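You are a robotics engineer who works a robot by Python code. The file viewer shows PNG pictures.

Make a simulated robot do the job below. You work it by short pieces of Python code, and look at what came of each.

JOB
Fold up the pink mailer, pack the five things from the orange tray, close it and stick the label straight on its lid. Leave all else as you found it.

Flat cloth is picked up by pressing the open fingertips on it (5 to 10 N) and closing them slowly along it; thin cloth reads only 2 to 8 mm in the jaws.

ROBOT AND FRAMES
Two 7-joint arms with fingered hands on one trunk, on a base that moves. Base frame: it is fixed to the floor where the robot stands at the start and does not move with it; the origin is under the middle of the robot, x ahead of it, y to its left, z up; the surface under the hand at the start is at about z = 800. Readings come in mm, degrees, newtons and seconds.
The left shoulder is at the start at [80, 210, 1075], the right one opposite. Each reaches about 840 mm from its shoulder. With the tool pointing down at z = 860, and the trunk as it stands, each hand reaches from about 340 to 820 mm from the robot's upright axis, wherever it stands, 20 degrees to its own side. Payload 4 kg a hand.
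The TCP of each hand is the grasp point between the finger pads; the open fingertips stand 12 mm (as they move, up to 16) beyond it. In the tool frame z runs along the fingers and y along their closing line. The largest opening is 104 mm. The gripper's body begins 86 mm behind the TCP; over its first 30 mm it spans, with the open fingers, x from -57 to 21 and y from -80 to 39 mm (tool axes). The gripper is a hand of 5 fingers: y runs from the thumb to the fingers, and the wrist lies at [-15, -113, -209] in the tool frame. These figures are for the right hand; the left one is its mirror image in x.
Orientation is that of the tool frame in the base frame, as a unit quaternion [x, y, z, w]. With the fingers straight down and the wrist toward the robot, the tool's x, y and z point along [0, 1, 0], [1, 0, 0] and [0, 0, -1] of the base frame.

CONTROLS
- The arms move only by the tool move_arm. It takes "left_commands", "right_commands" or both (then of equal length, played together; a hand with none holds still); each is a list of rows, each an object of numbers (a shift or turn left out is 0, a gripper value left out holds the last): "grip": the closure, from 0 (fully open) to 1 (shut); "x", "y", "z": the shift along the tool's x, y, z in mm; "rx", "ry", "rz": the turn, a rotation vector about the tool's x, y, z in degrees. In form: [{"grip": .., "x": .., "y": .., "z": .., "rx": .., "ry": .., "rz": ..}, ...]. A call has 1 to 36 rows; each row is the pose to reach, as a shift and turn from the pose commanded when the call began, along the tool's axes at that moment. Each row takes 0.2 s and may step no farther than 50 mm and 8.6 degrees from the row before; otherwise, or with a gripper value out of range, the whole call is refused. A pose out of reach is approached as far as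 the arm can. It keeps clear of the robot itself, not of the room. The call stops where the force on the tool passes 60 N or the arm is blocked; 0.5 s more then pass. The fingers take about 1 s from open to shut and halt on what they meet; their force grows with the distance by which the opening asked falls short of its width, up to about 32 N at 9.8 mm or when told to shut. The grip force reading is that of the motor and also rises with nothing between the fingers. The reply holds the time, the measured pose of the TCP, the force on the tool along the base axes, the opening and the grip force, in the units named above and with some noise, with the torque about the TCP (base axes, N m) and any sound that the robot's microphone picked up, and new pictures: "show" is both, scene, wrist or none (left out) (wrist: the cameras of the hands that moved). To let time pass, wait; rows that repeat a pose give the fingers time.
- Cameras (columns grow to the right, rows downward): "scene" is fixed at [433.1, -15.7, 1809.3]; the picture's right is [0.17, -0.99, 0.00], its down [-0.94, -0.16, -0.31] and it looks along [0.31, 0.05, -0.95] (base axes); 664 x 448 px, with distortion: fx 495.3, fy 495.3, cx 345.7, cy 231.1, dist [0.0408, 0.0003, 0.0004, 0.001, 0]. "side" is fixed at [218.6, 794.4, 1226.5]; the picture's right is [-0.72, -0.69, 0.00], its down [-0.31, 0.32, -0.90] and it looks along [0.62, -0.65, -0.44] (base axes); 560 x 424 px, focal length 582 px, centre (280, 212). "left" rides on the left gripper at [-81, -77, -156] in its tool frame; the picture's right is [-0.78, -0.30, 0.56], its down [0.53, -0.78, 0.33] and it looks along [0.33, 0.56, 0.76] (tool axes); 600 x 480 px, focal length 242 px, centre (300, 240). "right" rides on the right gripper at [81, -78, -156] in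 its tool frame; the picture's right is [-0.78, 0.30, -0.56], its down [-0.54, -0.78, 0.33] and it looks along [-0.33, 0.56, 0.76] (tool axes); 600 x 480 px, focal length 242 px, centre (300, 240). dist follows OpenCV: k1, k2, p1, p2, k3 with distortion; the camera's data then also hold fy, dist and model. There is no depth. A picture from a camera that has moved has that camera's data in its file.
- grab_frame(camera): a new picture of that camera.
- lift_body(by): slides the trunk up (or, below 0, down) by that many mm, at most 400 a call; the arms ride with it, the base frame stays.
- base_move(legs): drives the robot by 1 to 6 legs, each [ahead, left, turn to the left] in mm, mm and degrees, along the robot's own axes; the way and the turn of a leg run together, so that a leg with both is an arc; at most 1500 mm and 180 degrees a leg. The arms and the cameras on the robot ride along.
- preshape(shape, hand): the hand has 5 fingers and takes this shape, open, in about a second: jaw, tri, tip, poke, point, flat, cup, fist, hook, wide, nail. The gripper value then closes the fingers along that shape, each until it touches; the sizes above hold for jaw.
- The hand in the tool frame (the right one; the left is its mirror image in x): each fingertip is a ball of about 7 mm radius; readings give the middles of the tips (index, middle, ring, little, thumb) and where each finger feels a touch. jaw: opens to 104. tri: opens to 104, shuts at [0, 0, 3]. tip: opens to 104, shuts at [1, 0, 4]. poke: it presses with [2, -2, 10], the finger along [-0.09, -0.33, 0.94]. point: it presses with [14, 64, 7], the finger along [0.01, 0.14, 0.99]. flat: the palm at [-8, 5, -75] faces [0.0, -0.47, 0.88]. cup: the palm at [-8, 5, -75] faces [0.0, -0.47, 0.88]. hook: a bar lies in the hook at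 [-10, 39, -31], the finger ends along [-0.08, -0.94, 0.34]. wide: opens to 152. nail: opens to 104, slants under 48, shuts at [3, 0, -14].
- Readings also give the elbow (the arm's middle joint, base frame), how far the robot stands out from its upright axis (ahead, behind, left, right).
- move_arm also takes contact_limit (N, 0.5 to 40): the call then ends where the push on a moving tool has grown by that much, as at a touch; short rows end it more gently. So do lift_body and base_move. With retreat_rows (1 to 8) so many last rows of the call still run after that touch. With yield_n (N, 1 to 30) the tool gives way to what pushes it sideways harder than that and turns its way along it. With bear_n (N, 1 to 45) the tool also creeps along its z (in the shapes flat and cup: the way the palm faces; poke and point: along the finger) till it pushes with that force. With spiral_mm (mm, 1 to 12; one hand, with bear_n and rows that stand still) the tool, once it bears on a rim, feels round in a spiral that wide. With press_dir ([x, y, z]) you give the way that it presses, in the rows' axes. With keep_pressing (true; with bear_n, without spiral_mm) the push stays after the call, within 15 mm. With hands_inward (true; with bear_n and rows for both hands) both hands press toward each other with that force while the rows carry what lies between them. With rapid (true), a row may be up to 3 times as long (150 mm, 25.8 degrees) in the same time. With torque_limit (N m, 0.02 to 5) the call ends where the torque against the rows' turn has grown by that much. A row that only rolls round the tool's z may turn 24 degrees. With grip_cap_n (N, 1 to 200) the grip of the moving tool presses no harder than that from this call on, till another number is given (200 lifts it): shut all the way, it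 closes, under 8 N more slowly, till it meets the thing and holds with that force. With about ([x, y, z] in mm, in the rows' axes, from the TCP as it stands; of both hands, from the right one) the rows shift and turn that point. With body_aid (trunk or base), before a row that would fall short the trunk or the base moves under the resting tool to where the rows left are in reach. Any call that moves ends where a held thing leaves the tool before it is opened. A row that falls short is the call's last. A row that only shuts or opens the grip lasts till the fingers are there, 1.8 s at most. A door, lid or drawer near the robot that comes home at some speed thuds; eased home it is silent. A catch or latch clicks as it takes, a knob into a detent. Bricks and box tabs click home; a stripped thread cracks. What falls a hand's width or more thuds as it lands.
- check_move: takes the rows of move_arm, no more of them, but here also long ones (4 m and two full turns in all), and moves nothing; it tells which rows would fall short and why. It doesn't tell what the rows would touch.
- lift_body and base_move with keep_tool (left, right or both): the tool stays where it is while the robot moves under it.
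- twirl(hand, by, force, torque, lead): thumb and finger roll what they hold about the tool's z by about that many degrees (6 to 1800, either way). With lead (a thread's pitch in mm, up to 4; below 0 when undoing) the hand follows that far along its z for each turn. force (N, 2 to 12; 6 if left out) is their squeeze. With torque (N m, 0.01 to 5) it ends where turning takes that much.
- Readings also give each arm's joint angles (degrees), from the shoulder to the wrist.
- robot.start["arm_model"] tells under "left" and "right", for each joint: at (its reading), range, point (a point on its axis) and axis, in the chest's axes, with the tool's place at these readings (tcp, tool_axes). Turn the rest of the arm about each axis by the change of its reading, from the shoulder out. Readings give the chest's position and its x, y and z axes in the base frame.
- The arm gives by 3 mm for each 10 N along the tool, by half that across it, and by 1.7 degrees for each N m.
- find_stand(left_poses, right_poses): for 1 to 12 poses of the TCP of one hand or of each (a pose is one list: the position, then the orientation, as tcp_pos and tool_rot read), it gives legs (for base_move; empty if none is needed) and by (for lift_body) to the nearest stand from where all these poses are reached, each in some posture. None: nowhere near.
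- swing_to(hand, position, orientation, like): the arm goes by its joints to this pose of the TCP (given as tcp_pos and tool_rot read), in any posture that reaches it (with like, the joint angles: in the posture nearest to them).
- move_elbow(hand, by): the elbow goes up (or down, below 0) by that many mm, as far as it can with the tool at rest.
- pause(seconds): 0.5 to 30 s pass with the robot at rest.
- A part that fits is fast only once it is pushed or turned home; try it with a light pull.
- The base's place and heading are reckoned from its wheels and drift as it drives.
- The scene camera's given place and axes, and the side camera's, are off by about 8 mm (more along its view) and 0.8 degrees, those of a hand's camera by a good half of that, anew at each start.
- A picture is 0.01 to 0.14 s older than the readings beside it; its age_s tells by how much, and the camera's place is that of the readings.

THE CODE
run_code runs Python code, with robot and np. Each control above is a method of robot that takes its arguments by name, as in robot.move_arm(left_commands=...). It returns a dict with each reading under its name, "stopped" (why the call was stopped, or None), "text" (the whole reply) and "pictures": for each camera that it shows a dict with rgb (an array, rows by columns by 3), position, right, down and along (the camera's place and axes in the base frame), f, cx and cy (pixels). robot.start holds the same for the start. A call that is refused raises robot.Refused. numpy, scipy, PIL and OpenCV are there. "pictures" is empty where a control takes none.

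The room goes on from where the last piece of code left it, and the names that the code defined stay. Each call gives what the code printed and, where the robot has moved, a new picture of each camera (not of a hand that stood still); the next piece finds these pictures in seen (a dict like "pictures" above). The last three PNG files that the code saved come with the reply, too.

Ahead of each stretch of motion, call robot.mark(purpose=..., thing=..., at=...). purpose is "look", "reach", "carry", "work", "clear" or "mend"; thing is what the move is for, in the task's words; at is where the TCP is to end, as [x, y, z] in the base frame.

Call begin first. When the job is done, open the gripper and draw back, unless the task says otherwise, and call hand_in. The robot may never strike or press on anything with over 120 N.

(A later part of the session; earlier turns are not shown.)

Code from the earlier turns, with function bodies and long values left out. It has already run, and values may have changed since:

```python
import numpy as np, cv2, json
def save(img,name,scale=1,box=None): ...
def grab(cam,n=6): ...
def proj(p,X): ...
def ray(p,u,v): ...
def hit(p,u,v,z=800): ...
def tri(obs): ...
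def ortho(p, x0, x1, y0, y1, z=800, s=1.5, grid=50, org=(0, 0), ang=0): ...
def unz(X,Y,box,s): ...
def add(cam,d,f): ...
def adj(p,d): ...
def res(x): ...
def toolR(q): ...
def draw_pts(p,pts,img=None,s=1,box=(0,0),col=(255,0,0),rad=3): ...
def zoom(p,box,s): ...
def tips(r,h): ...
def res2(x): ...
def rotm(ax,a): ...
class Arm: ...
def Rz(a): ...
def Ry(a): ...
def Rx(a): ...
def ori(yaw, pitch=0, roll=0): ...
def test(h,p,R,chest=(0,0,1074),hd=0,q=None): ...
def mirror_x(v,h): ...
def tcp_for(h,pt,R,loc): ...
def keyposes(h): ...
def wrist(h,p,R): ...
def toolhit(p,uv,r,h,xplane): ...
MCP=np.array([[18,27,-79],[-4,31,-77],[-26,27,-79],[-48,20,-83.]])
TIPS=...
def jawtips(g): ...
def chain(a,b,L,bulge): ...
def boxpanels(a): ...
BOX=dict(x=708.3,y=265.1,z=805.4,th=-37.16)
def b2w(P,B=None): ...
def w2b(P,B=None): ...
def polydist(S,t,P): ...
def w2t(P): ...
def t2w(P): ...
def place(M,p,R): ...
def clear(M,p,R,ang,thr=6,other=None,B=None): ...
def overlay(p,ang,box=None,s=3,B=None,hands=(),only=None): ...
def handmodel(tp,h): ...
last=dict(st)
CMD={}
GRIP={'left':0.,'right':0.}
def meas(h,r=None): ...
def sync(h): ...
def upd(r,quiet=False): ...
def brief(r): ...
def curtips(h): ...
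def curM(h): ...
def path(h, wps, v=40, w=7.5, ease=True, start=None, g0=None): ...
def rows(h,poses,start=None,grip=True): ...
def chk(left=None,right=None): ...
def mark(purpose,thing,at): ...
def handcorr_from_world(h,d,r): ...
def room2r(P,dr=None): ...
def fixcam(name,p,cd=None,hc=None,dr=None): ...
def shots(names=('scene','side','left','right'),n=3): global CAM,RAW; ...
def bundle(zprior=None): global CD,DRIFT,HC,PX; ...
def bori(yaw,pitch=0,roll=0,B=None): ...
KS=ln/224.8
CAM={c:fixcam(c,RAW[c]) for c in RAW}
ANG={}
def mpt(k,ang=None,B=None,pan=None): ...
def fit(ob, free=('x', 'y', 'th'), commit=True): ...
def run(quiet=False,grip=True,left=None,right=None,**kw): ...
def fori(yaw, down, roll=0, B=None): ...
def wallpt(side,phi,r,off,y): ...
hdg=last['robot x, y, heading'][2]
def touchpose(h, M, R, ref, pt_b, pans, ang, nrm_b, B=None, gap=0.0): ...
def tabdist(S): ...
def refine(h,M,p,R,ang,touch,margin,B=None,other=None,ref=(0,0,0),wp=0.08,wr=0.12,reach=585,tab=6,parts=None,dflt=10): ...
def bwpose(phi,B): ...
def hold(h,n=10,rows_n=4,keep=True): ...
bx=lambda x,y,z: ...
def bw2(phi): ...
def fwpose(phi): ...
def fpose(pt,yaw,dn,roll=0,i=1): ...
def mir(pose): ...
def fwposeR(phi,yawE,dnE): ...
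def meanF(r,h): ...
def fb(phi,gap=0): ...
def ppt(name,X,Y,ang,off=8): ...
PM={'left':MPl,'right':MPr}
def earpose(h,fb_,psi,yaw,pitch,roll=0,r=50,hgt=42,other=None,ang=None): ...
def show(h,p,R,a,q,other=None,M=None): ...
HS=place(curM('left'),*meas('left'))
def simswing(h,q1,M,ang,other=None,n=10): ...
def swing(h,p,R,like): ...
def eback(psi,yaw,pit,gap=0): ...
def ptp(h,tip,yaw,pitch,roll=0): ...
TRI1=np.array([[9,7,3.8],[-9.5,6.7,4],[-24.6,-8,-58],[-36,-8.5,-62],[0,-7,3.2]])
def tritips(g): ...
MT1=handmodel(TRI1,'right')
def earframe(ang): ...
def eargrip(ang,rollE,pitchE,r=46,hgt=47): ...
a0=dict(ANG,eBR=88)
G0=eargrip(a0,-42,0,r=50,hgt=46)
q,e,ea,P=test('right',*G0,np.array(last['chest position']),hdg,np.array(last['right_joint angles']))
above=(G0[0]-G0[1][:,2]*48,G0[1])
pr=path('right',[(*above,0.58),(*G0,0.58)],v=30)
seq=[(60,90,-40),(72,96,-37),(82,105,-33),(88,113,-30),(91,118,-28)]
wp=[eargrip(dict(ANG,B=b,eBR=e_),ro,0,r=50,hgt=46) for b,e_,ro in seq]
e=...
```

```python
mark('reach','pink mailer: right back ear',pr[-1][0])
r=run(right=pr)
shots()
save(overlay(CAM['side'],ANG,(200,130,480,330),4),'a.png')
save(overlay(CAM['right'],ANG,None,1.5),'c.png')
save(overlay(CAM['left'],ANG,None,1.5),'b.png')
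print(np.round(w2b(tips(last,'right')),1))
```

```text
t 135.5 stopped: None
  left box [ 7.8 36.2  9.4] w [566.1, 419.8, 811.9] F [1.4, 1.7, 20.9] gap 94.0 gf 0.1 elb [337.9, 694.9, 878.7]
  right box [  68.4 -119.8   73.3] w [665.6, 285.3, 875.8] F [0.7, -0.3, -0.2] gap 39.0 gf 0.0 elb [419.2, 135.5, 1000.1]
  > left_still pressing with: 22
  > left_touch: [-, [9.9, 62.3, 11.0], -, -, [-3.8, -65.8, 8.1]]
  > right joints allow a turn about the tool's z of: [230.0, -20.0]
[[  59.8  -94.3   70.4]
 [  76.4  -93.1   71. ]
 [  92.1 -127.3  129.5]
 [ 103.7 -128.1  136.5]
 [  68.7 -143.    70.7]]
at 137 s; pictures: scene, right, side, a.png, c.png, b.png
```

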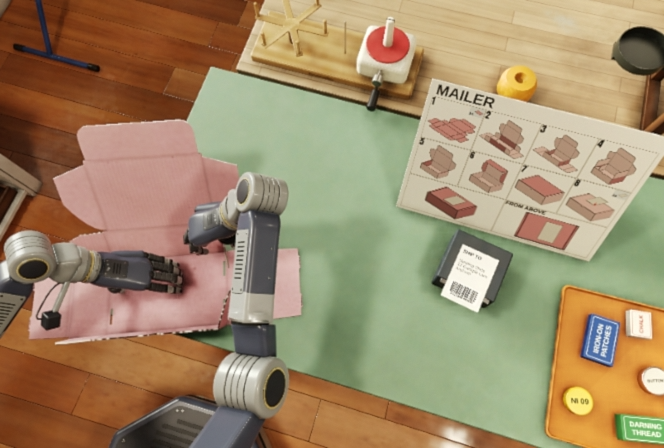

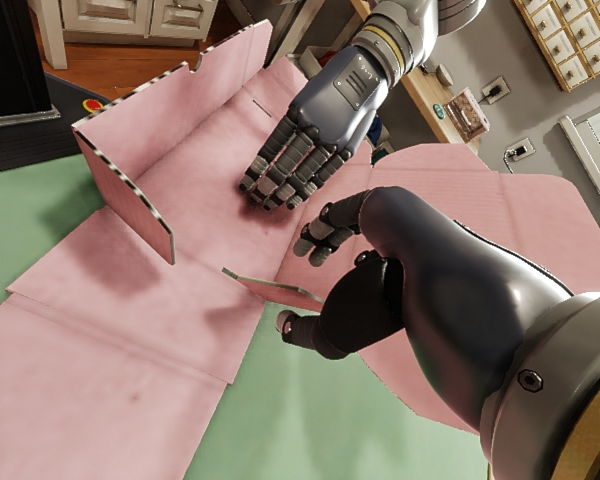

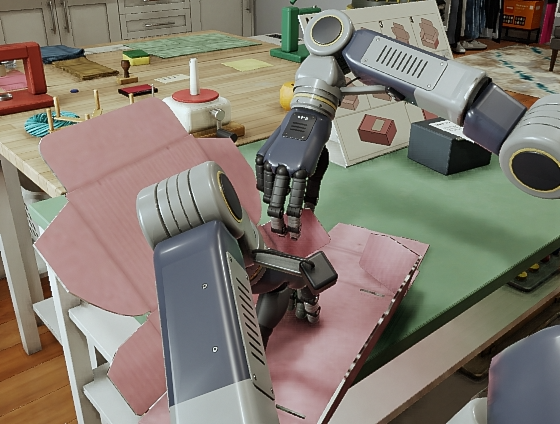

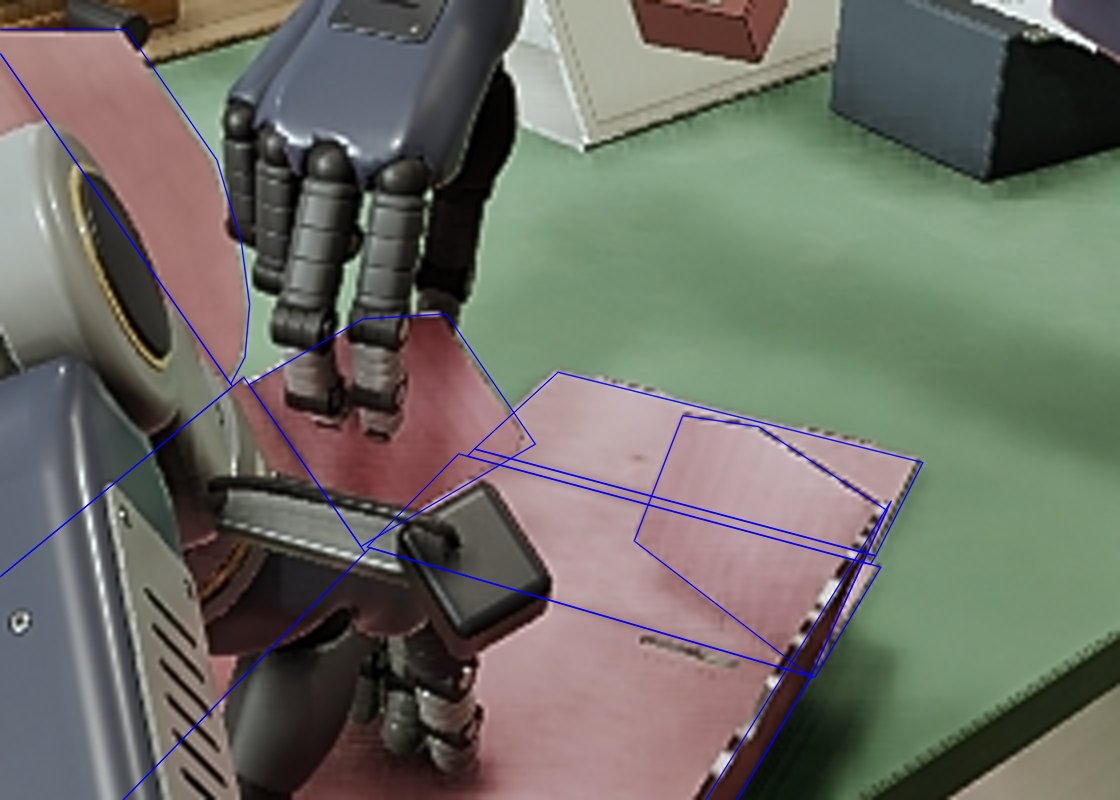

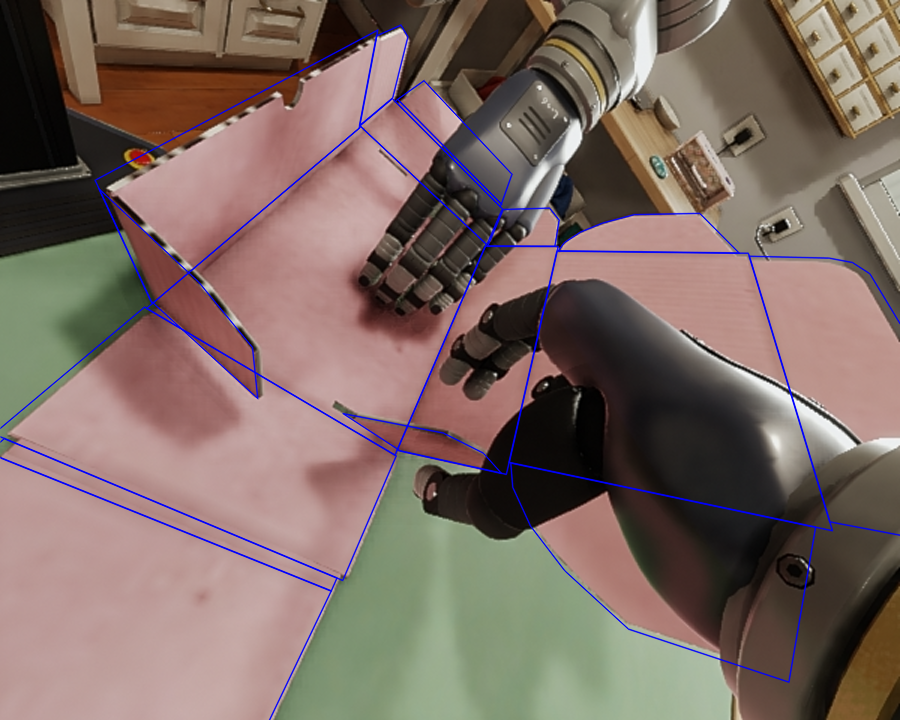

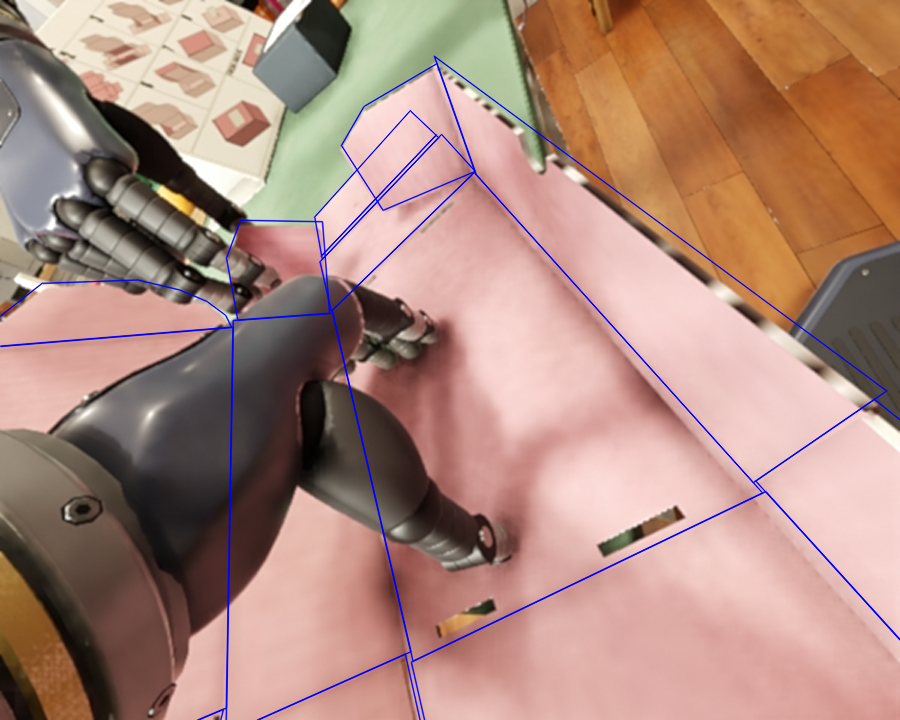

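```python
mark('work','pink mailer: back wall upright by its right ear',wp[-1][0])
p,R=CMD['right']
r=run(right=[(p,R,0.8),(p,R,1.0),(p,R,1.0)],grip_cap_n=8)
print(r['text'])
if r['right_gap']<8 if 'right_gap' in r else True:
    pass
print([k for k in r.keys()])
```

```text
t 139.6 stopped: None
  left box [ 7.8 36.2  9.4] w [566.1, 419.8, 811.9] F [0.4, 2.2, 22.3] gap 94.0 gf 0.0 elb [337.9, 694.9, 878.7]
  right box [  68.8 -119.8   73.1] w [666.0, 285.4, 875.6] F [-0.4, 0.2, 0.6] gap 0.6 gf 8.2 elb [422.0, 132.7, 1004.1]
  > left_mean force: [1.23, 2.1, 21.54]
  > left_still pressing with: 22
  > left_touch: [-, [10.3, 62.4, 11.6], -, -, [-4.4, -65.4, 8.2]]
  > right_mean force: [0.01, -0.07, 0.19]
  > right_touch: [[8.2, 0.1, 2.9], [-8.9, 1.5, 3.2], -, -, [1.1, -2.7, 2.2]]
  > right joints allow a turn about the tool's z of: [230.0, -20.0]
time: 139.6
left_tcp_pos: [566.1, 419.8, 811.9]
left_tool_rot: [0.995, 0.101, 0.004, 0.014]
left_force: [0.4, 2.2, 22.3]
left_mean force: [1.23, 2.1, 21.54]
left_still pressing with: 22
left_ft_torque: [-0.21, -0.14, -0.15]
left_finger_gap: 94.0
left_grasp_force: 0.0
left_shape: jaw
left_fingertips: [[-6.3, 58.8, 2.9], [10.4, 58.8, 4.6], [27.0, 60.2, 0.1], [44.0, 57.5, -19.5], [0.0, -58.1, 1.7]]
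left_touch: [-, [10.3, 62.4, 11.6], -, -, [-4.4, -65.4, 8.2]]
left_joint angles: [32.3, 36.7, -51.3, 93.4, 57.5, -86.0, -40.9]
left_elbow: [337.9, 694.9, 878.7]
right_tcp_pos: [666.0, 285.4, 875.6]
right_tool_rot: [-0.145, 0.989, 0.014, 0.009]
right_force: [-0.4, 0.2, 0.6]
right_mean force: [0.01, -0.07, 0.19]
right_ft_torque: [0.0, 0.0, 0.03]
right_finger_gap: 0.6
right_grasp_force: 8.2
right_shape: tri
right_fingertips: [[8.5, 4.5, 3.9], [-8.7, 6.2, 4.3], [-25.3, -7.2, -61.3], [-35.8, -8.7, -67.1], [0.1, -7.2, 1.7]]
right_touch: [[8.2, 0.1, 2.9], [-8.9, 1.5, 3.2], -, -, [1.1, -2.7, 2.2]]
right_joint angles: [3.2, 69.3, -25.9, 35.9, 64.1, -104.5, -91.5]
right_elbow: [422.0, 132.7, 1004.1]
right joints allow a turn about the tool's z of: [230.0, -20.0]
trunk travel left (down, up): [-500.0, 340.0]
robot x, y, heading: [96.6, 402.5, -5.6]
stands out: [687.0, 270.0, 383.0, 298.0]
chest position: [95.2, 402.1, 1124.9]
chest axes: [[0.9951, -0.0987, -0.0013], [0.0987, 0.9951, -0.0003], [0.0014, 0.0002, 1.0]]
['stopped', 'text', 'time', 'left_tcp_pos', 'left_tool_rot', 'left_force', 'left_mean force', 'left_still pressing with', 'left_ft_torque', 'left_finger_gap', 'left_grasp_force', 'left_shape', 'left_fingertips', 'left_touch', 'left_joint angles', 'left_elbow', 'right_tcp_pos', 'right_tool_rot', 'right_force', 'right_mean force', 'right_ft_torque', 'right_finger_gap', 'right_grasp_force', 'right_shape', 'right_fingertips', 'right_touch', 'right_joint angles', 'right_elbow', "right joints allow a turn about the tool's z of", 'trunk travel left (down, up)', 'robot x, y, heading', 'stands out', 'chest position', 'chest axes', 'pictures', 'bad']
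at 140 s; pictures: scene, right, side
```

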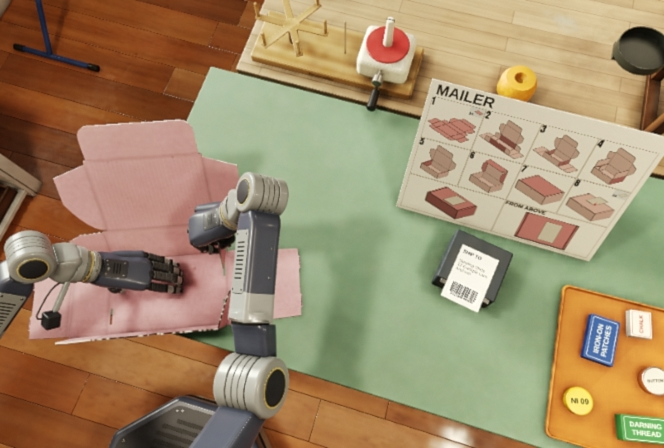

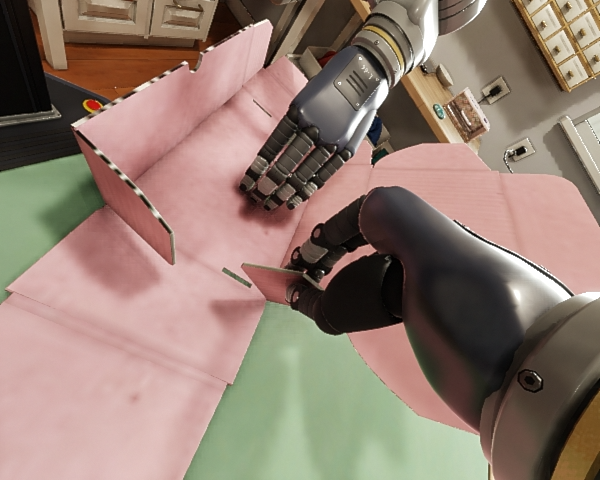

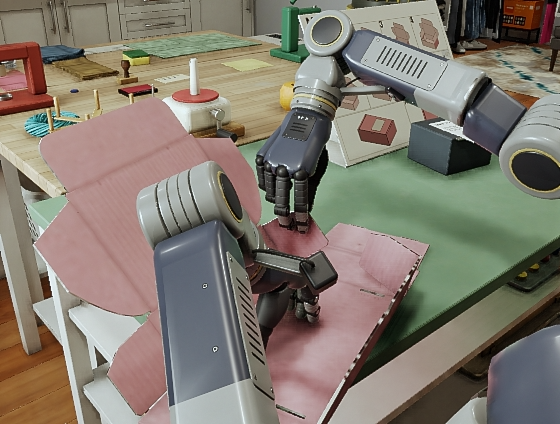

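```python
pw=path('right',wp,v=14)
r=run(right=pw,grip=False)
shots()
ANG2=dict(ANG,B=91,eBR=118)
save(overlay(CAM['side'],ANG2,None,2),'a.png')
save(overlay(CAM['right'],ANG2,None,1.5),'c.png')
save(overlay(CAM['left'],ANG2,None,1.5),'b.png')
print(np.round(w2b(tips(last,'right')),1))
```

```text
t 143.5 stopped: None
  left box [ 7.7 36.1  9.4] w [566.0, 419.7, 811.9] F [1.3, 2.2, 22.2] gap 94.0 gf 0.0 elb [338.1, 692.0, 875.0]
  right box [ 29.  -94.3  49.1] w [620.9, 299.5, 851.6] F [2.7, -0.1, 1.4] gap 1.6 gf 7.5 elb [285.8, 128.2, 861.8]
  > left_still pressing with: 22
  > left_touch: [-, [9.1, 61.7, 11.2], -, -, [-3.4, -64.6, 8.2]]
  > right_touch: [[7.8, -1.3, 3.1], [-9.2, 0.0, 2.9], -, -, [0.2, -2.5, 2.1]]
  > right joints allow a turn about the tool's z of: [260.0, -170.0]
[[  26.5  -87.7   42.3]
 [  39.3  -93.7   51.1]
 [  18.6  -93.1  117.8]
 [  24.9  -98.6  128.4]
 [  25.6 -102.7   47.3]]
at 145 s; pictures: scene, right, side, a.png, c.png, b.png
```

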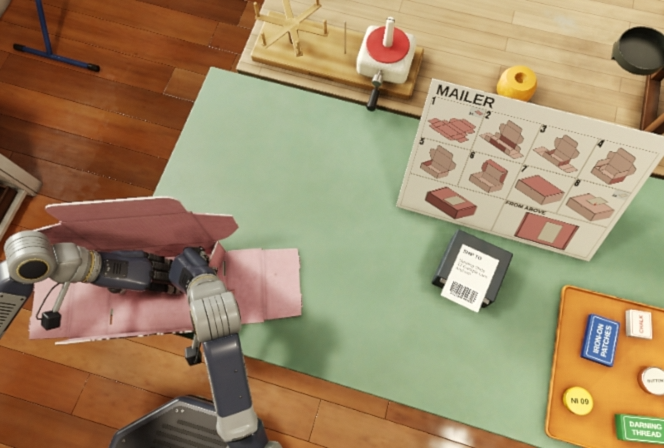

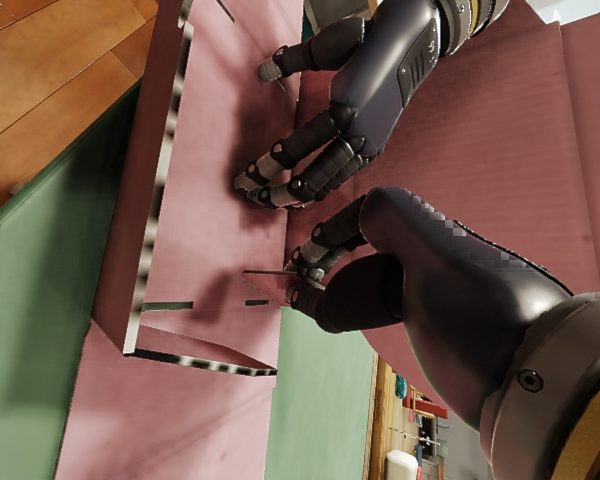

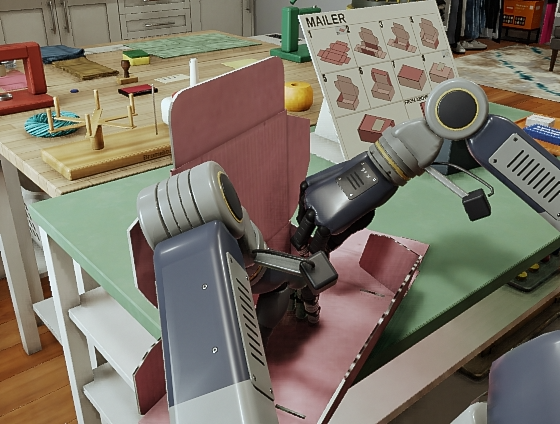

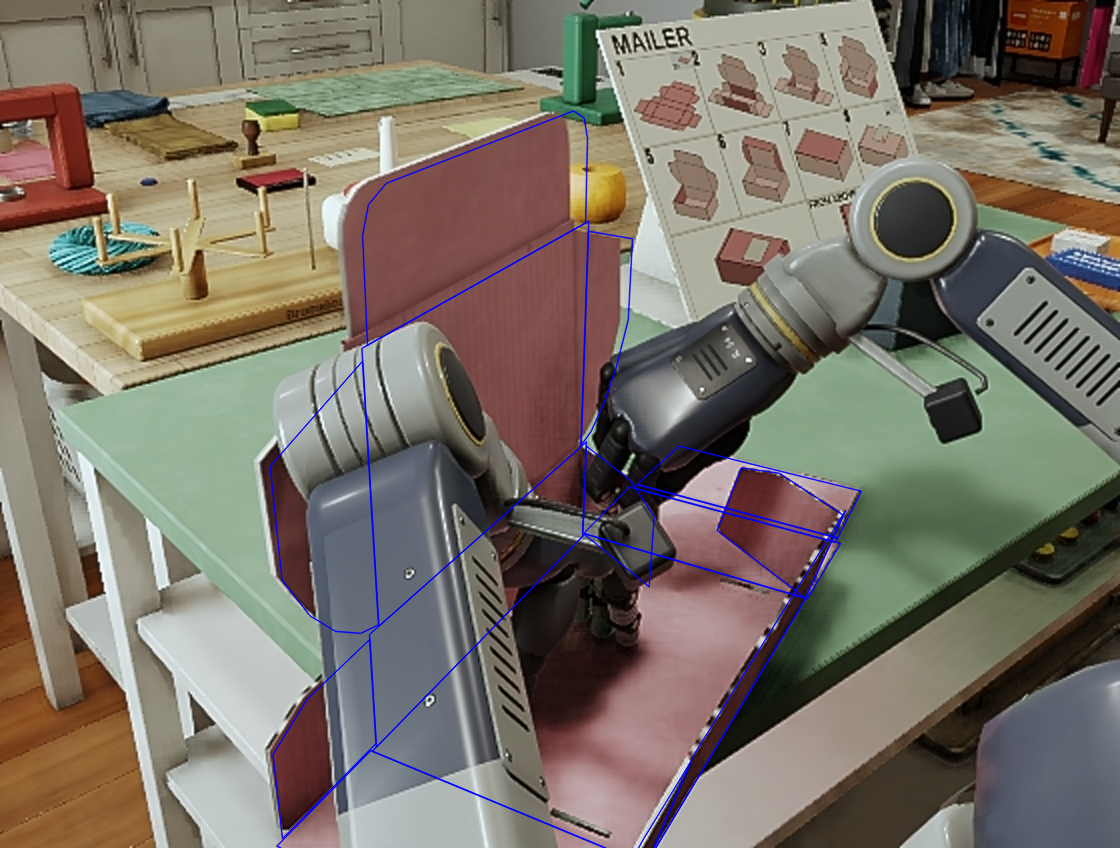

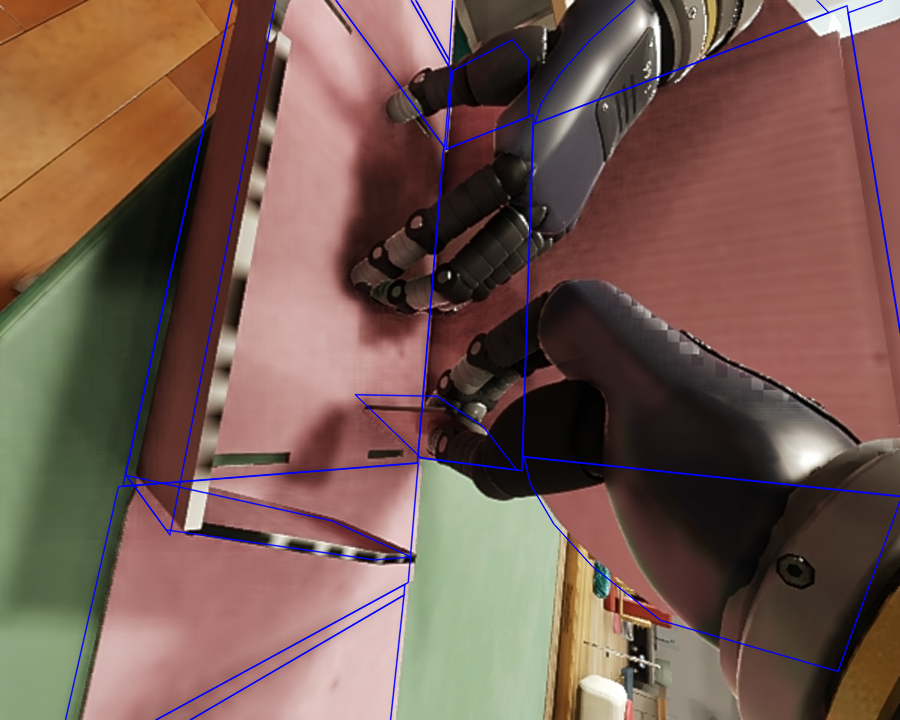

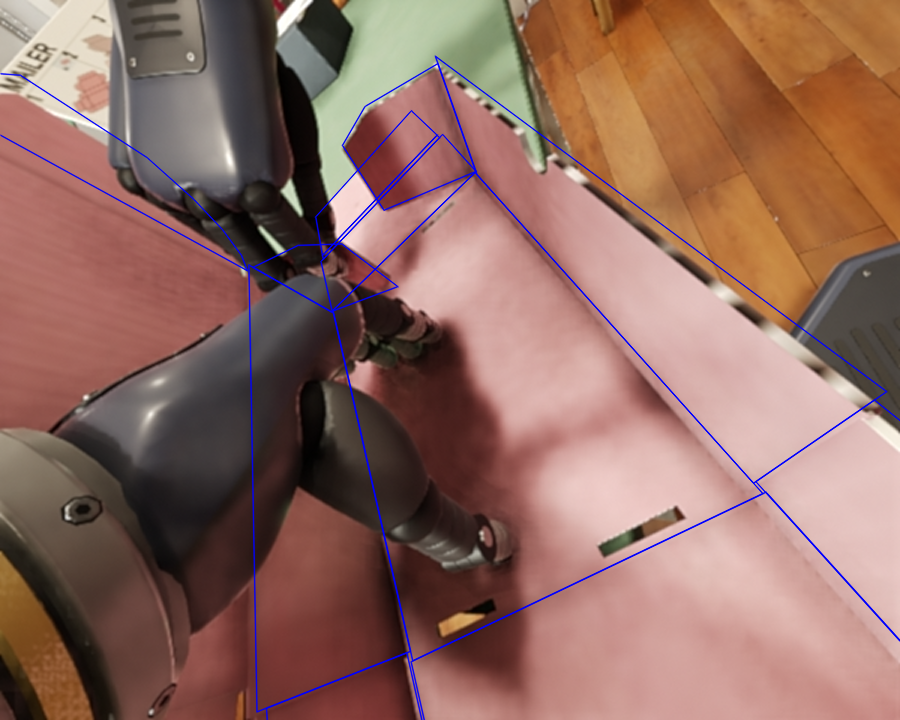

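```python
mark('work','pink mailer: hold it down by the right back ear',CMD['right'][0])
p,R=CMD['right']; d=R.T@np.array([0,0,-1.])
r=run(right=[(p,R,1.0)]*5,grip_cap_n=32,bear_n=14,press_dir=[round(float(x),4) for x in d],keep_pressing=True)
shots()
save(overlay(CAM['side'],ANG2,None,2),'a.png')
save(overlay(CAM['right'],ANG2,None,1.5),'c.png')
print(np.round(w2b(tips(last,'right')),1))
```

```text
t 145.8 stopped: None
  left box [ 7.8 36.7  9.9] w [565.9, 420.3, 812.4] F [3.0, -0.1, 22.6] gap 93.7 gf 0.0 elb [338.1, 692.0, 875.0]
  right box [ 28.4 -93.2  45.9] w [620.1, 300.4, 848.4] F [-2.6, 1.3, 13.6] gap 0.0 gf 32.0 elb [280.5, 124.7, 856.6]
  > left_mean force: [2.7, 1.5, 20.78]
  > left_still pressing with: 22
  > left_touch: [-, [9.0, 61.6, 11.3], -, -, [-3.2, -65.0, 7.2]]
  > right_mean force: [-3.62, 1.05, 7.94]
  > right_still pressing with: 14
  > right_touch: [[7.9, 0.5, 2.7], [-9.0, 1.3, 1.0], -, -, [0.2, -2.9, 1.4]]
  > right joints allow a turn about the tool's z of: [250.0, -170.0]
[[ 25.4 -87.3  39.3]
 [ 38.3 -93.7  47.9]
 [ 17.4 -92.2 114.5]
 [ 23.6 -97.7 125.1]
 [ 24.8 -99.9  43.7]]
at 147 s; pictures: scene, right, side, a.png, c.png
```

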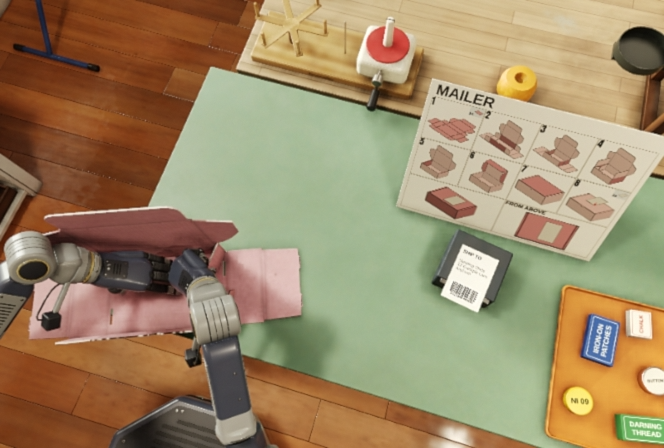

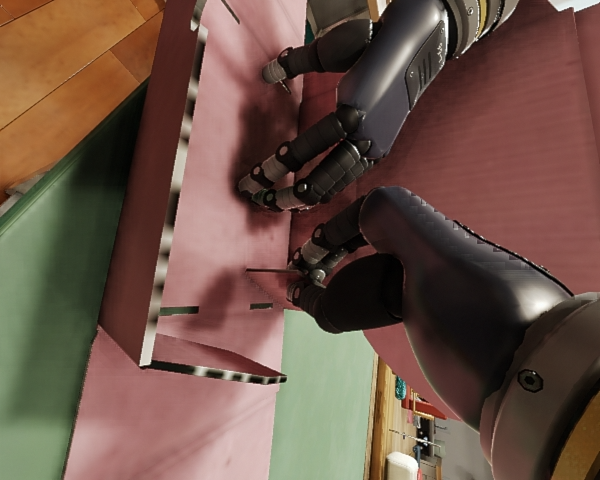

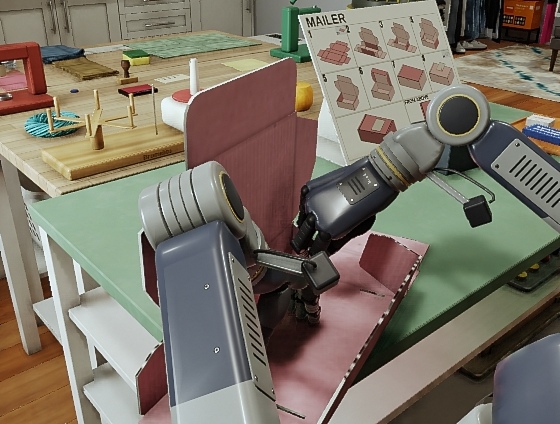

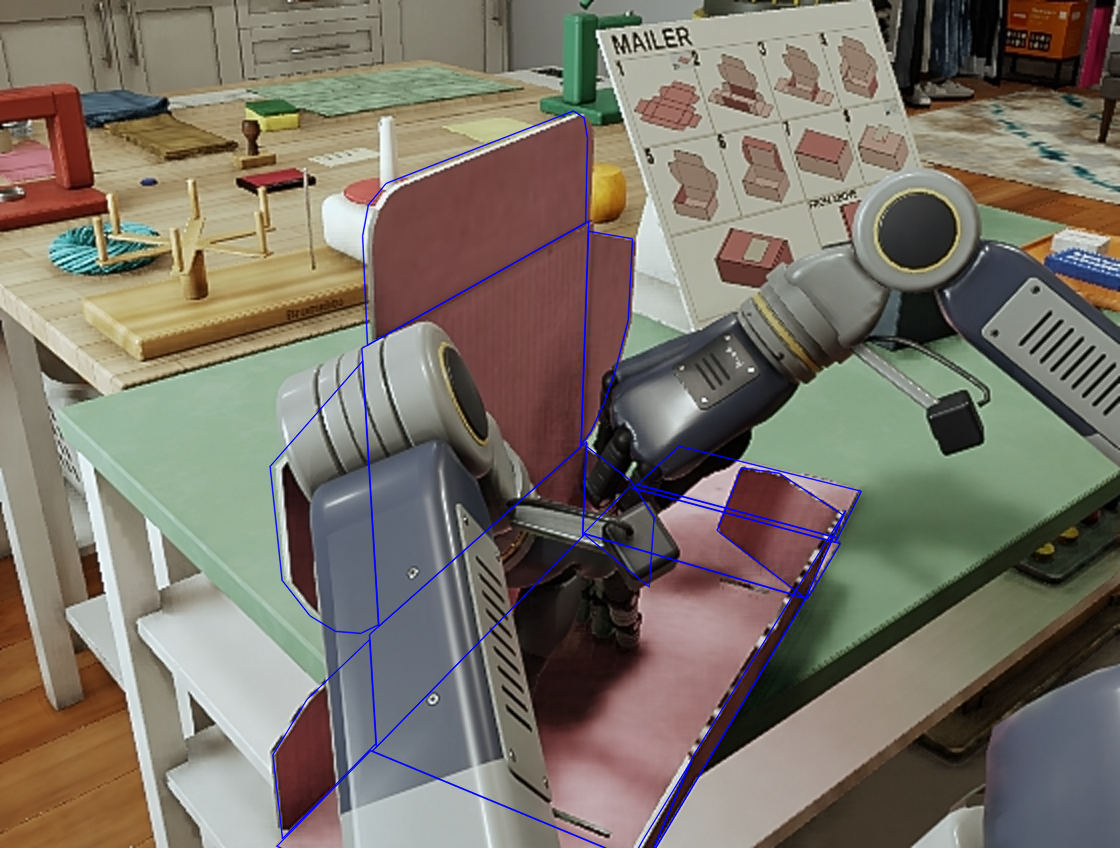

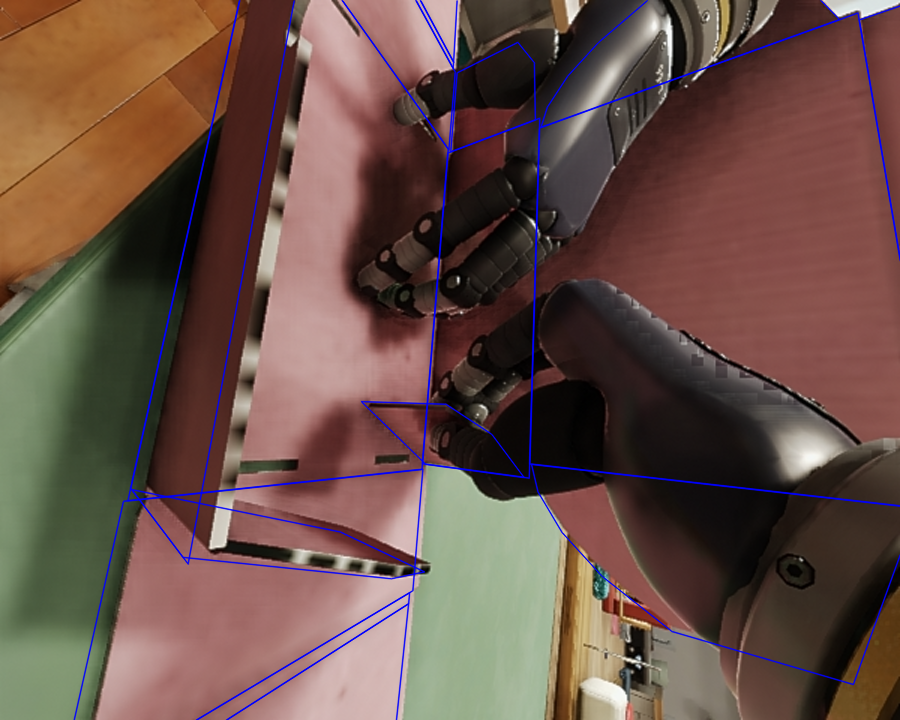

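```python
ANG.update(B=92,eBR=118,F=80,lid=0)
print({k:np.round(v,1).tolist() for k,v in TIPS.items()}); print(MCP)
ch=np.array(last['chest position']); hdg=last['robot x, y, heading'][2]
print(robot.start['arm_model']['left'])
OR=place(curM('right'),*meas('right'))
q=np.array(last['left_joint angles'])
def ikrep(h,p,R,q):
    q2,e,ea,P=test(h,p,R,ch,hdg,q); return q2,f"q {np.round(q2).astype(int).tolist()} e {e},{ea}"
print('BACK')
EB=[]
for psi,yaw,pitch,r_ in [(0,85,35,58),(25,78,35,57),(55,62,32,55),(90,50,26,52),(115,45,20,50),(136,45,14,50)]:
    p,R,x,a=earpose('left','B',psi,yaw,pitch,r=r_,hgt=38,other=OR)
    q,s=ikrep('left',p,R,q); EB.append((p,R))
    print(psi,np.round(w2b(p+R@mirror_x(TIPS['point'][0],'left'))),np.round(x,1),clear(PM['left'],p,R,a,8,OR),s)
print('FRONT')
EF=[]
for psi,yaw,pitch,r_ in [(0,25,28,52),(30,32,28,52),(60,42,26,52),(90,54,24,52),(115,63,21,52),(136,70,18,52)]:
    p,R,x,a=earpose('left','F',psi,yaw,pitch,r=r_,hgt=40,other=OR,ang=dict(ANG,eBL=75))
    q,s=ikrep('left',p,R,q); EF.append((p,R))
    print(psi,np.round(w2b(p+R@mirror_x(TIPS['point'][0],'left'))),np.round(x,1),clear(PM['left'],p,R,a,8,OR),s)
```

```text
{'jaw0': [[6.0, 59.0, 3.0], [-11.0, 59.0, 4.0], [-28.0, 60.0, 0.0], [-43.0, 57.0, -19.0], [0.0, -60.0, 2.0]], 'jaw1': [[6.0, 7.0, 4.0], [-11.0, 7.0, 4.0], [-27.0, 8.0, 0.0], [-42.0, 10.0, -12.0], [0.0, -8.0, 3.0]], 'flat': [[12.0, 97.0, -25.0], [-10.2, 106.0, -20.3], [-33.0, 97.5, -23.6], [-54.5, 76.0, -36.8], [46.0, 54.0, -47.0]], 'tri0': [[8.5, 59.2, 2.4], [-9.5, 59.4, 4.7], [-24.7, -7.0, -53.9], [-36.6, -8.3, -56.4], [7.0, -54.3, 4.2]], 'point': [[14.1, 64.8, -0.8], [-10.3, -8.3, -53.7], [-24.3, -10.8, -57.0], [-38.0, -10.1, -62.1], [17.7, 33.0, -27.1]]}
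[[ 18.  27. -79.]
 [ -4.  31. -77.]
 [-26.  27. -79.]
 [-48.  19. -84.]]
{'at': [67.4, 63.81, -27.62, 105.92, 59.37, -115.38, 3.25], 'range': [[-107.0, 107.0], [-66.0, 124.0], [-147.0, 147.0], [2.0, 147.0], [-164.0, 164.0], [-115.0, 115.0], [-172.0, 172.0]], 'point': [[77.0, 208.3, 70.6], [77.2, 208.4, 0.6], [108.3, 283.0, -38.9], [169.5, 453.5, -147.1], [203.7, 431.5, -57.9], [297.4, 420.7, 123.0], [339.7, 420.8, 67.3]], 'axis': [[-0.0026, -0.0015, 1.0], [0.9232, -0.3844, 0.0019], [-0.3461, -0.8291, 0.4392], [0.7404, -0.5288, -0.4149], [-0.4592, 0.0528, -0.8867], [-0.0451, -0.9983, -0.0361], [-0.6047, -0.0014, 0.7965]], 'slides': [False, False, False, False, False, False, False], 'tcp': [411.6, 406.1, -85.8], 'tool_axes': [[-0.0001, 1.0, 0.0017], [1.0, 0.0001, 0.0036], [0.0036, 0.0017, -1.0]]}
BACK
0 [ 88. 177.  39.] [-0. -0. -0.  0. -0.  0.] eBL-ff2:0 q [65, 34, -44, 69, 95, -91, -85] e 0.0,0.0
25 [ 60. 174.  38.] [0. 0. 0. 0. 0. 0.] eBL-ff3:0 q [73, 22, -42, 83, 87, -90, -80] e 0.0,0.0
55 [ 36. 157.  37.] [0. 0. 0. 0. 0. 0.] eBL-ff3:0 q [63, -1, -22, 106, 68, -89, -73] e 0.0,0.0
90 [ 24. 126.  37.] [0. 0. 0. 0. 0. 0.] eBL-ff3:-0 q [49, -13, -17, 121, 51, -76, -61] e 0.0,0.0
115 [ 27. 104.  37.] [0. 0. 0. 0. 0. 0.] eBL-ff3:-0 q [40, -13, -22, 126, 34, -71, -43] e 0.0,0.0
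136 [35. 87. 37.] [0. 0. 0. 0. 0. 0.] eBL-ff3:-0 q [36, -3, -27, 124, 25, -77, -29] e 0.0,0.0
FRONT
0 [-94. 171.  39.] [0. 0. 0. 0. 0. 0.] eFL-ff3:0 q [-89, -66, -1, 137, -68, -79, 106] e 0.2,0.1
30 [-66. 168.  44.] [0. 0. 0. 0. 0. 0.] eFL-ff3:-0 q [-33, -65, 14, 137, -37, -14, 55] e 0.0,0.0
60 [-44. 152.  47.] [0. 0. 0. 0. 0. 0.] eFL-ff3:-0 q [-50, -62, 34, 135, 16, -17, 16] e 0.0,0.0
90 [-33. 126.  49.] [0. 0. 0. 0. 0. 0.] eFL-ff3:-0 q [-44, -41, 50, 130, 63, -45, -37] e 0.0,0.0
115 [-34. 103.  49.] [0. 0. 0. 0. 0. 0.] eFL-ff3:0 q [-51, -27, 62, 126, 63, -65, -42] e 0.0,0.0
136 [-43.  86.  48.] [0. 0. 0. 0. 0. 0.] eFL-ff3:0 q [-65, -21, 75, 123, 61, -76, -43] e 0.0,0.0
at 147 s; pictures: none, as the robot has not moved
```

```python
q=np.array([36,-3,-27,124,25,-77,-29.])
print('FRONT')
EF=[]
for psi,yaw,pitch,r_ in [(0,75,25,54),(30,75,25,52),(60,75,24,52),(90,75,22,52),(115,75,19,52),(136,75,16,52)]:
    p,R,x,a=earpose('left','F',psi,yaw,pitch,r=r_,hgt=40,other=OR,ang=dict(ANG,eBL=75))
    q,s=ikrep('left',p,R,q); EF.append((p,R))
    print(psi,np.round(w2b(p+R@mirror_x(TIPS['point'][0],'left'))),np.round(x,1),clear(PM['left'],p,R,a,8,OR),s)
print('ROLL')
def flappose(S,I,r,X,yaw,pitch,roll=0,ang=None):
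    a=dict(ang or ANG,eBL=80,eFL=80,SL=S,IL=I)
    pt,n=ppt('IL',X/KS,197+r,a)
    R=bori(-yaw,pitch,-roll)
    p=touchpose('left',PM['left'],R,TIPS['point'][0],pt,['IL'],a,n)
    return p,R,a
for yaw0 in (60,75,90):
  q=np.array([50,10,-27,100,55,-85,-50.])
  for S,I,r_,yaw,pitch in [(0,0,55,yaw0,72),(20,10,55,yaw0,66),(45,25,55,yaw0,58),(70,40,55,(yaw0+90)/2,50),(90,60,55,88,40),(91,90,55,90,28)]:
    p,R,a=flappose(S,I,r_,-20,yaw,pitch)
    q,s=ikrep('left',p,R,q)
    print(S,I,np.round(w2b(p+R@mirror_x(TIPS['point'][0],'left'))),clear(PM['left'],p,R,a,8,OR),s)
print(w2t(b2w([[-20,250,0],[-20,121,0],[-78,121,0],[78,121,0],[78,-121,0],[-78,-121,0]])))
```

```text
FRONT
0 [-94. 173.  39.] [0. 0. 0. 0. 0. 0.] eFL-ff2:-0 q [30, -9, 20, 119, 70, -111, -77] e 0.0,0.0
30 [-66. 168.  44.] [0. 0. 0. 0. 0. 0.] eFL-ff3:-0 q [20, -4, 27, 116, 69, -109, -74] e 0.0,0.0
60 [-44. 152.  47.] [0. 0. 0. 0. 0. 0.] eFL-ff3:0 q [17, 0, 25, 115, 65, -107, -70] e 0.0,0.0
90 [-33. 126.  49.] [0. 0. 0. 0. 0. 0.] eFL-ff3:0 q [15, 2, 19, 116, 61, -103, -66] e 0.0,0.0
115 [-34. 103.  49.] [0. 0. 0. 0. 0. 0.] eFL-ff3:-0 q [14, 2, 14, 118, 56, -101, -61] e 0.0,0.0
136 [-43.  86.  48.] [0. 0. 0. 0. 0. 0.] eFL-ff3:-0 q [13, 2, 8, 120, 51, -99, -56] e 0.0,0.0
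ROLL
0 0 [-20. 257. -13.] IL-ff2:0 q [62, 2, 3, 56, 99, -112, -117] e 0.0,0.0
20 10 [-20. 249.  48.] IL-ff3:0 q [49, -4, 15, 80, 101, -106, -101] e 0.0,0.0
45 25 [-20. 204. 107.] IL-ff3:-0 q [35, -11, 21, 103, 99, -94, -86] e 0.0,0.0
70 40 [-20. 135. 131.] IL-ff3:0 q [27, 0, 16, 107, 89, -97, -73] e 0.0,0.0
90 60 [-20.  74. 114.] IL-ff3:-0 q [31, 12, -4, 101, 80, -98, -68] e 0.0,0.0
91 90 [-20.  59.  85.] SL-mf2:7 PL-mf2:4 IL-ff3:0 q [42, 17, -24, 103, 73, -97, -62] e 0.0,0.0
0 0 [-20. 257. -13.] IL-ff2:0 q [77, 15, -29, 43, 106, -115, -118] e 0.0,0.0
20 10 [-20. 249.  48.] IL-ff3:0 q [74, 8, -17, 69, 101, -114, -99] e 0.0,0.0
45 25 [-20. 204. 107.] IL-ff3:-0 q [63, 3, -9, 92, 97, -107, -83] e 0.0,0.0
70 40 [-20. 135. 131.] IL-ff3:0 q [58, 7, -19, 100, 92, -100, -73] e 0.0,0.0
90 60 [-20.  74. 114.] IL-ff3:-0 q [56, 13, -33, 101, 85, -93, -67] e 0.0,0.0
91 90 [-20.  59.  85.] SL-mf2:7 PL-mf2:4 IL-ff3:0 q [61, 21, -48, 103, 79, -89, -61] e 0.0,0.0
0 0 [-20. 257. -13.] IL-ff2:0 q [73, 36, -78, 25, 145, -115, -129] e 0.0,0.0
20 10 [-20. 249.  48.] IL-ff3:0 q [87, 27, -60, 55, 122, -110, -105] e 0.0,0.0
45 25 [-20. 204. 107.] IL-ff3:-0 q [84, 20, -48, 79, 110, -106, -86] e 0.0,0.0
70 40 [-20. 135. 131.] IL-ff3:0 q [75, 17, -45, 93, 101, -97, -75] e 0.0,0.0
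90 60 [-20.  74. 114.] IL-ff3:-0 q [68, 16, -48, 101, 88, -89, -67] e 0.0,0.0
91 90 [-20.  59.  85.] SL-mf2:7 PL-mf2:4 IL-ff3:0 q [67, 24, -57, 103, 82, -85, -60] e 0.0,0.0
[[ -35.3 -107.9    1.7]
 [  11.4   12.4    1.7]
 [ -42.7   33.3    1.7]
 [ 102.7  -23.     1.7]
 [ 190.2  202.6    1.7]
 [  44.7  259.     1.7]]
at 147 s; pictures: none, as the robot has not moved
```

```python
def tipb(e,h='left'): return w2b(e[0]+e[1]@mirror_x(TIPS['point'][0],h))
def scan(h,M,ps,ang,thr=8,other=None,q=None,step=1):
    q=np.array(last[h+'_joint angles']) if q is None else q
    for i,e in enumerate(ps):
        q,er,ea,P=test(h,e[0],e[1],ch,hdg,q)
        MM=M(e[2]) if callable(M) else M
        c=clear(MM,e[0],e[1],ang(i) if callable(ang) else ang,thr,other)
        if i%step==0 or c or er>1: print(i,np.round(w2b(e[0])).astype(int).tolist(),np.round(q).astype(int).tolist(),'' if er<1 and ea<1 else f'ERR {er},{ea}',c)
    return q
sync('left'); pL,RL=CMD['left']
ML=curM('left')
out1=path('left',[(b2w([-4,42,40]),RL),(b2w([-12,75,75]),bori(-90,8)),(b2w([-5,170,85]),bori(-86,20))],v=36)
q=scan('left',ML,out1,ANG,10,OR)
st=out1[-1][:2]
pre=[ptp('left',[40,200,62],85,30),ptp('left',[68,209,46],85,34),ptp('left',[96,207,42],85,35),ptp('left',[100,182,39],85,35)]
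in1=path('left',pre,v=30,start=st)
print(tipb(st)); q=scan('left',PM['left'],in1,ANG,10,OR,q)
sw1=path('left',EB,v=17,start=pre[-1])
print(len(sw1)); q=scan('left',PM['left'],sw1,dict(ANG,eBL=150),8,OR,q,3)
bk=[ptp('left',[24,125,40],50,20),ptp('left',[5,175,44],60,24),ptp('left',[-55,209,44],72,25),ptp('left',[-103,208,42],75,25),ptp('left',[-107,178,39],75,25)]
in2=path('left',bk,v=34,start=EB[-1])
q=scan('left',PM['left'],in2,dict(ANG,eBL=130),10,OR,q,2)
sw2=path('left',EF,v=17,start=bk[-1])
q=scan('left',PM['left'],sw2,dict(ANG,eBL=75,eFL=150),8,OR,q,3)
```

```text
0 [1, 40, 26] [39, 46, -64, 95, 66, -80, -34]  wL-wrist:4 HAND-mf1:20
1 [-7, 56, 55] [47, 52, -71, 101, 74, -76, -30]  
2 [-11, 82, 76] [57, 54, -74, 107, 80, -73, -30]  
3 [-9, 117, 79] [68, 51, -75, 109, 85, -73, -37]  
4 [-6, 152, 83] [77, 46, -73, 109, 89, -77, -45]  
5 [-5, 170, 85] [80, 42, -71, 109, 91, -80, -49]  
[-14.8 108.5 107.9]
0 [2, 181, 78] [81, 40, -69, 106, 91, -83, -53]  
1 [15, 203, 64] [82, 36, -65, 101, 92, -86, -60]  
2 [29, 225, 50] [82, 35, -61, 95, 93, -89, -67]  
3 [43, 247, 36] [82, 34, -58, 88, 95, -92, -74]  
4 [62, 260, 20] [79, 35, -56, 79, 98, -92, -80]  
5 [87, 262, 7] [74, 38, -53, 69, 101, -91, -86]  eBL-ff3:9
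6 [107, 250, 3] [69, 40, -51, 64, 102, -89, -88]  
7 [109, 236, 1] [67, 39, -51, 65, 101, -87, -87]  
12
0 [102, 233, 1] [68, 38, -51, 67, 100, -87, -86]  
3 [56, 226, 1] [73, 18, -40, 88, 83, -91, -78]  
6 [15, 203, 4] [51, -4, -11, 111, 64, -85, -70]  
9 [-5, 162, 13] [31, -12, -10, 125, 39, -70, -45]  
0 [-1, 157, 19] [26, -6, -11, 125, 33, -77, -37]  eBL-ff3:9
2 [-10, 222, 17] [30, -4, 10, 118, 59, -92, -63]  
4 [-55, 265, 16] [33, 0, 22, 113, 68, -113, -75]  
5 [-86, 268, 15] [-31, -23, 74, 116, 86, -96, -73]  eFL-ff3:9
6 [-106, 254, 12] [-31, -36, 65, 119, 93, -83, -74]  
0 [-101, 235, 11] [-33, -35, 63, 120, 90, -80, -72]  
3 [-59, 222, 17] [-51, -32, 75, 116, 88, -78, -66]  
6 [-35, 185, 25] [-69, -30, 84, 116, 80, -74, -55]  
9 [-45, 149, 29] [-80, -29, 86, 120, 68, -74, -41]
at 147 s; pictures: none, as the robot has not moved
```

```python
p,R=CMD['right']; d=R.T@np.array([0,0,-1.])
r=run(right=[(p,R,None)]*2,bear_n=21,press_dir=[round(float(x),4) for x in d],keep_pressing=True,quiet=True)
print(r['right_force'],w2b(r['right_tcp_pos']))
mark('reach','pink mailer: left back ear',pre[-1][0])
r=run(left=out1,grip=False)
if not r['bad']:
    upd(robot.preshape(shape='point',hand='left')); GRIP['left']=0
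    print(np.round(curtips('left'),1))
shots()
save(overlay(CAM['side'],ANG,None,2),'a.png')
save(overlay(CAM['left'],ANG,None,1.5),'b.png')
save(overlay(CAM['right'],ANG,None,1.5),'c.png')
```

```text
[-5.7, 1.2, 19.7] [ 28.4 -93.2  45.4]
t 152.2 stopped: None
  left box [ -5.2 170.5  75.2] w [518.1, 545.9, 877.7] F [0.2, 0.4, -0.3] gap 100.2 gf 0.0 elb [246.1, 697.9, 848.4]
  right box [ 28.1 -91.8  45. ] w [619.4, 301.7, 847.5] F [-6.8, 0.5, 20.3] gap 0.0 gf 32.1 elb [279.3, 129.2, 857.7]
  > right_still pressing with: 21
  > right_touch: [[6.7, 0.8, 2.6], [-9.0, -0.2, 2.5], -, -, [0.1, -2.9, 2.6]]
  > left joints allow a turn about the tool's z of: [160.0, -110.0]
t 153.8 stopped: None
  left box [ -5.2 170.8  75.2] w [518.1, 546.2, 877.7] F [0.6, -0.1, -0.3] gap 0.1 gf 0.2 elb [246.1, 697.9, 848.4]
  right box [ 28.1 -91.8  45. ] w [619.4, 301.7, 847.5] F [-7.2, 1.3, 20.7] gap 0.0 gf 32.1 elb [279.3, 129.2, 857.7]
  > right_still pressing with: 21
  > right_touch: [[6.9, 0.2, 3.5], [-9.4, -0.3, 2.7], -, -, [-0.1, -3.3, 1.5]]
[[ 14.   67.6  -2. ]
 [-10.5  -8.2 -55. ]
 [-24.5 -10.9 -57.7]
 [-37.1  -9.2 -61.3]
 [ 18.5  34.3 -27.5]]
at 154 s; pictures: scene, left, side, a.png, b.png, c.png
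```

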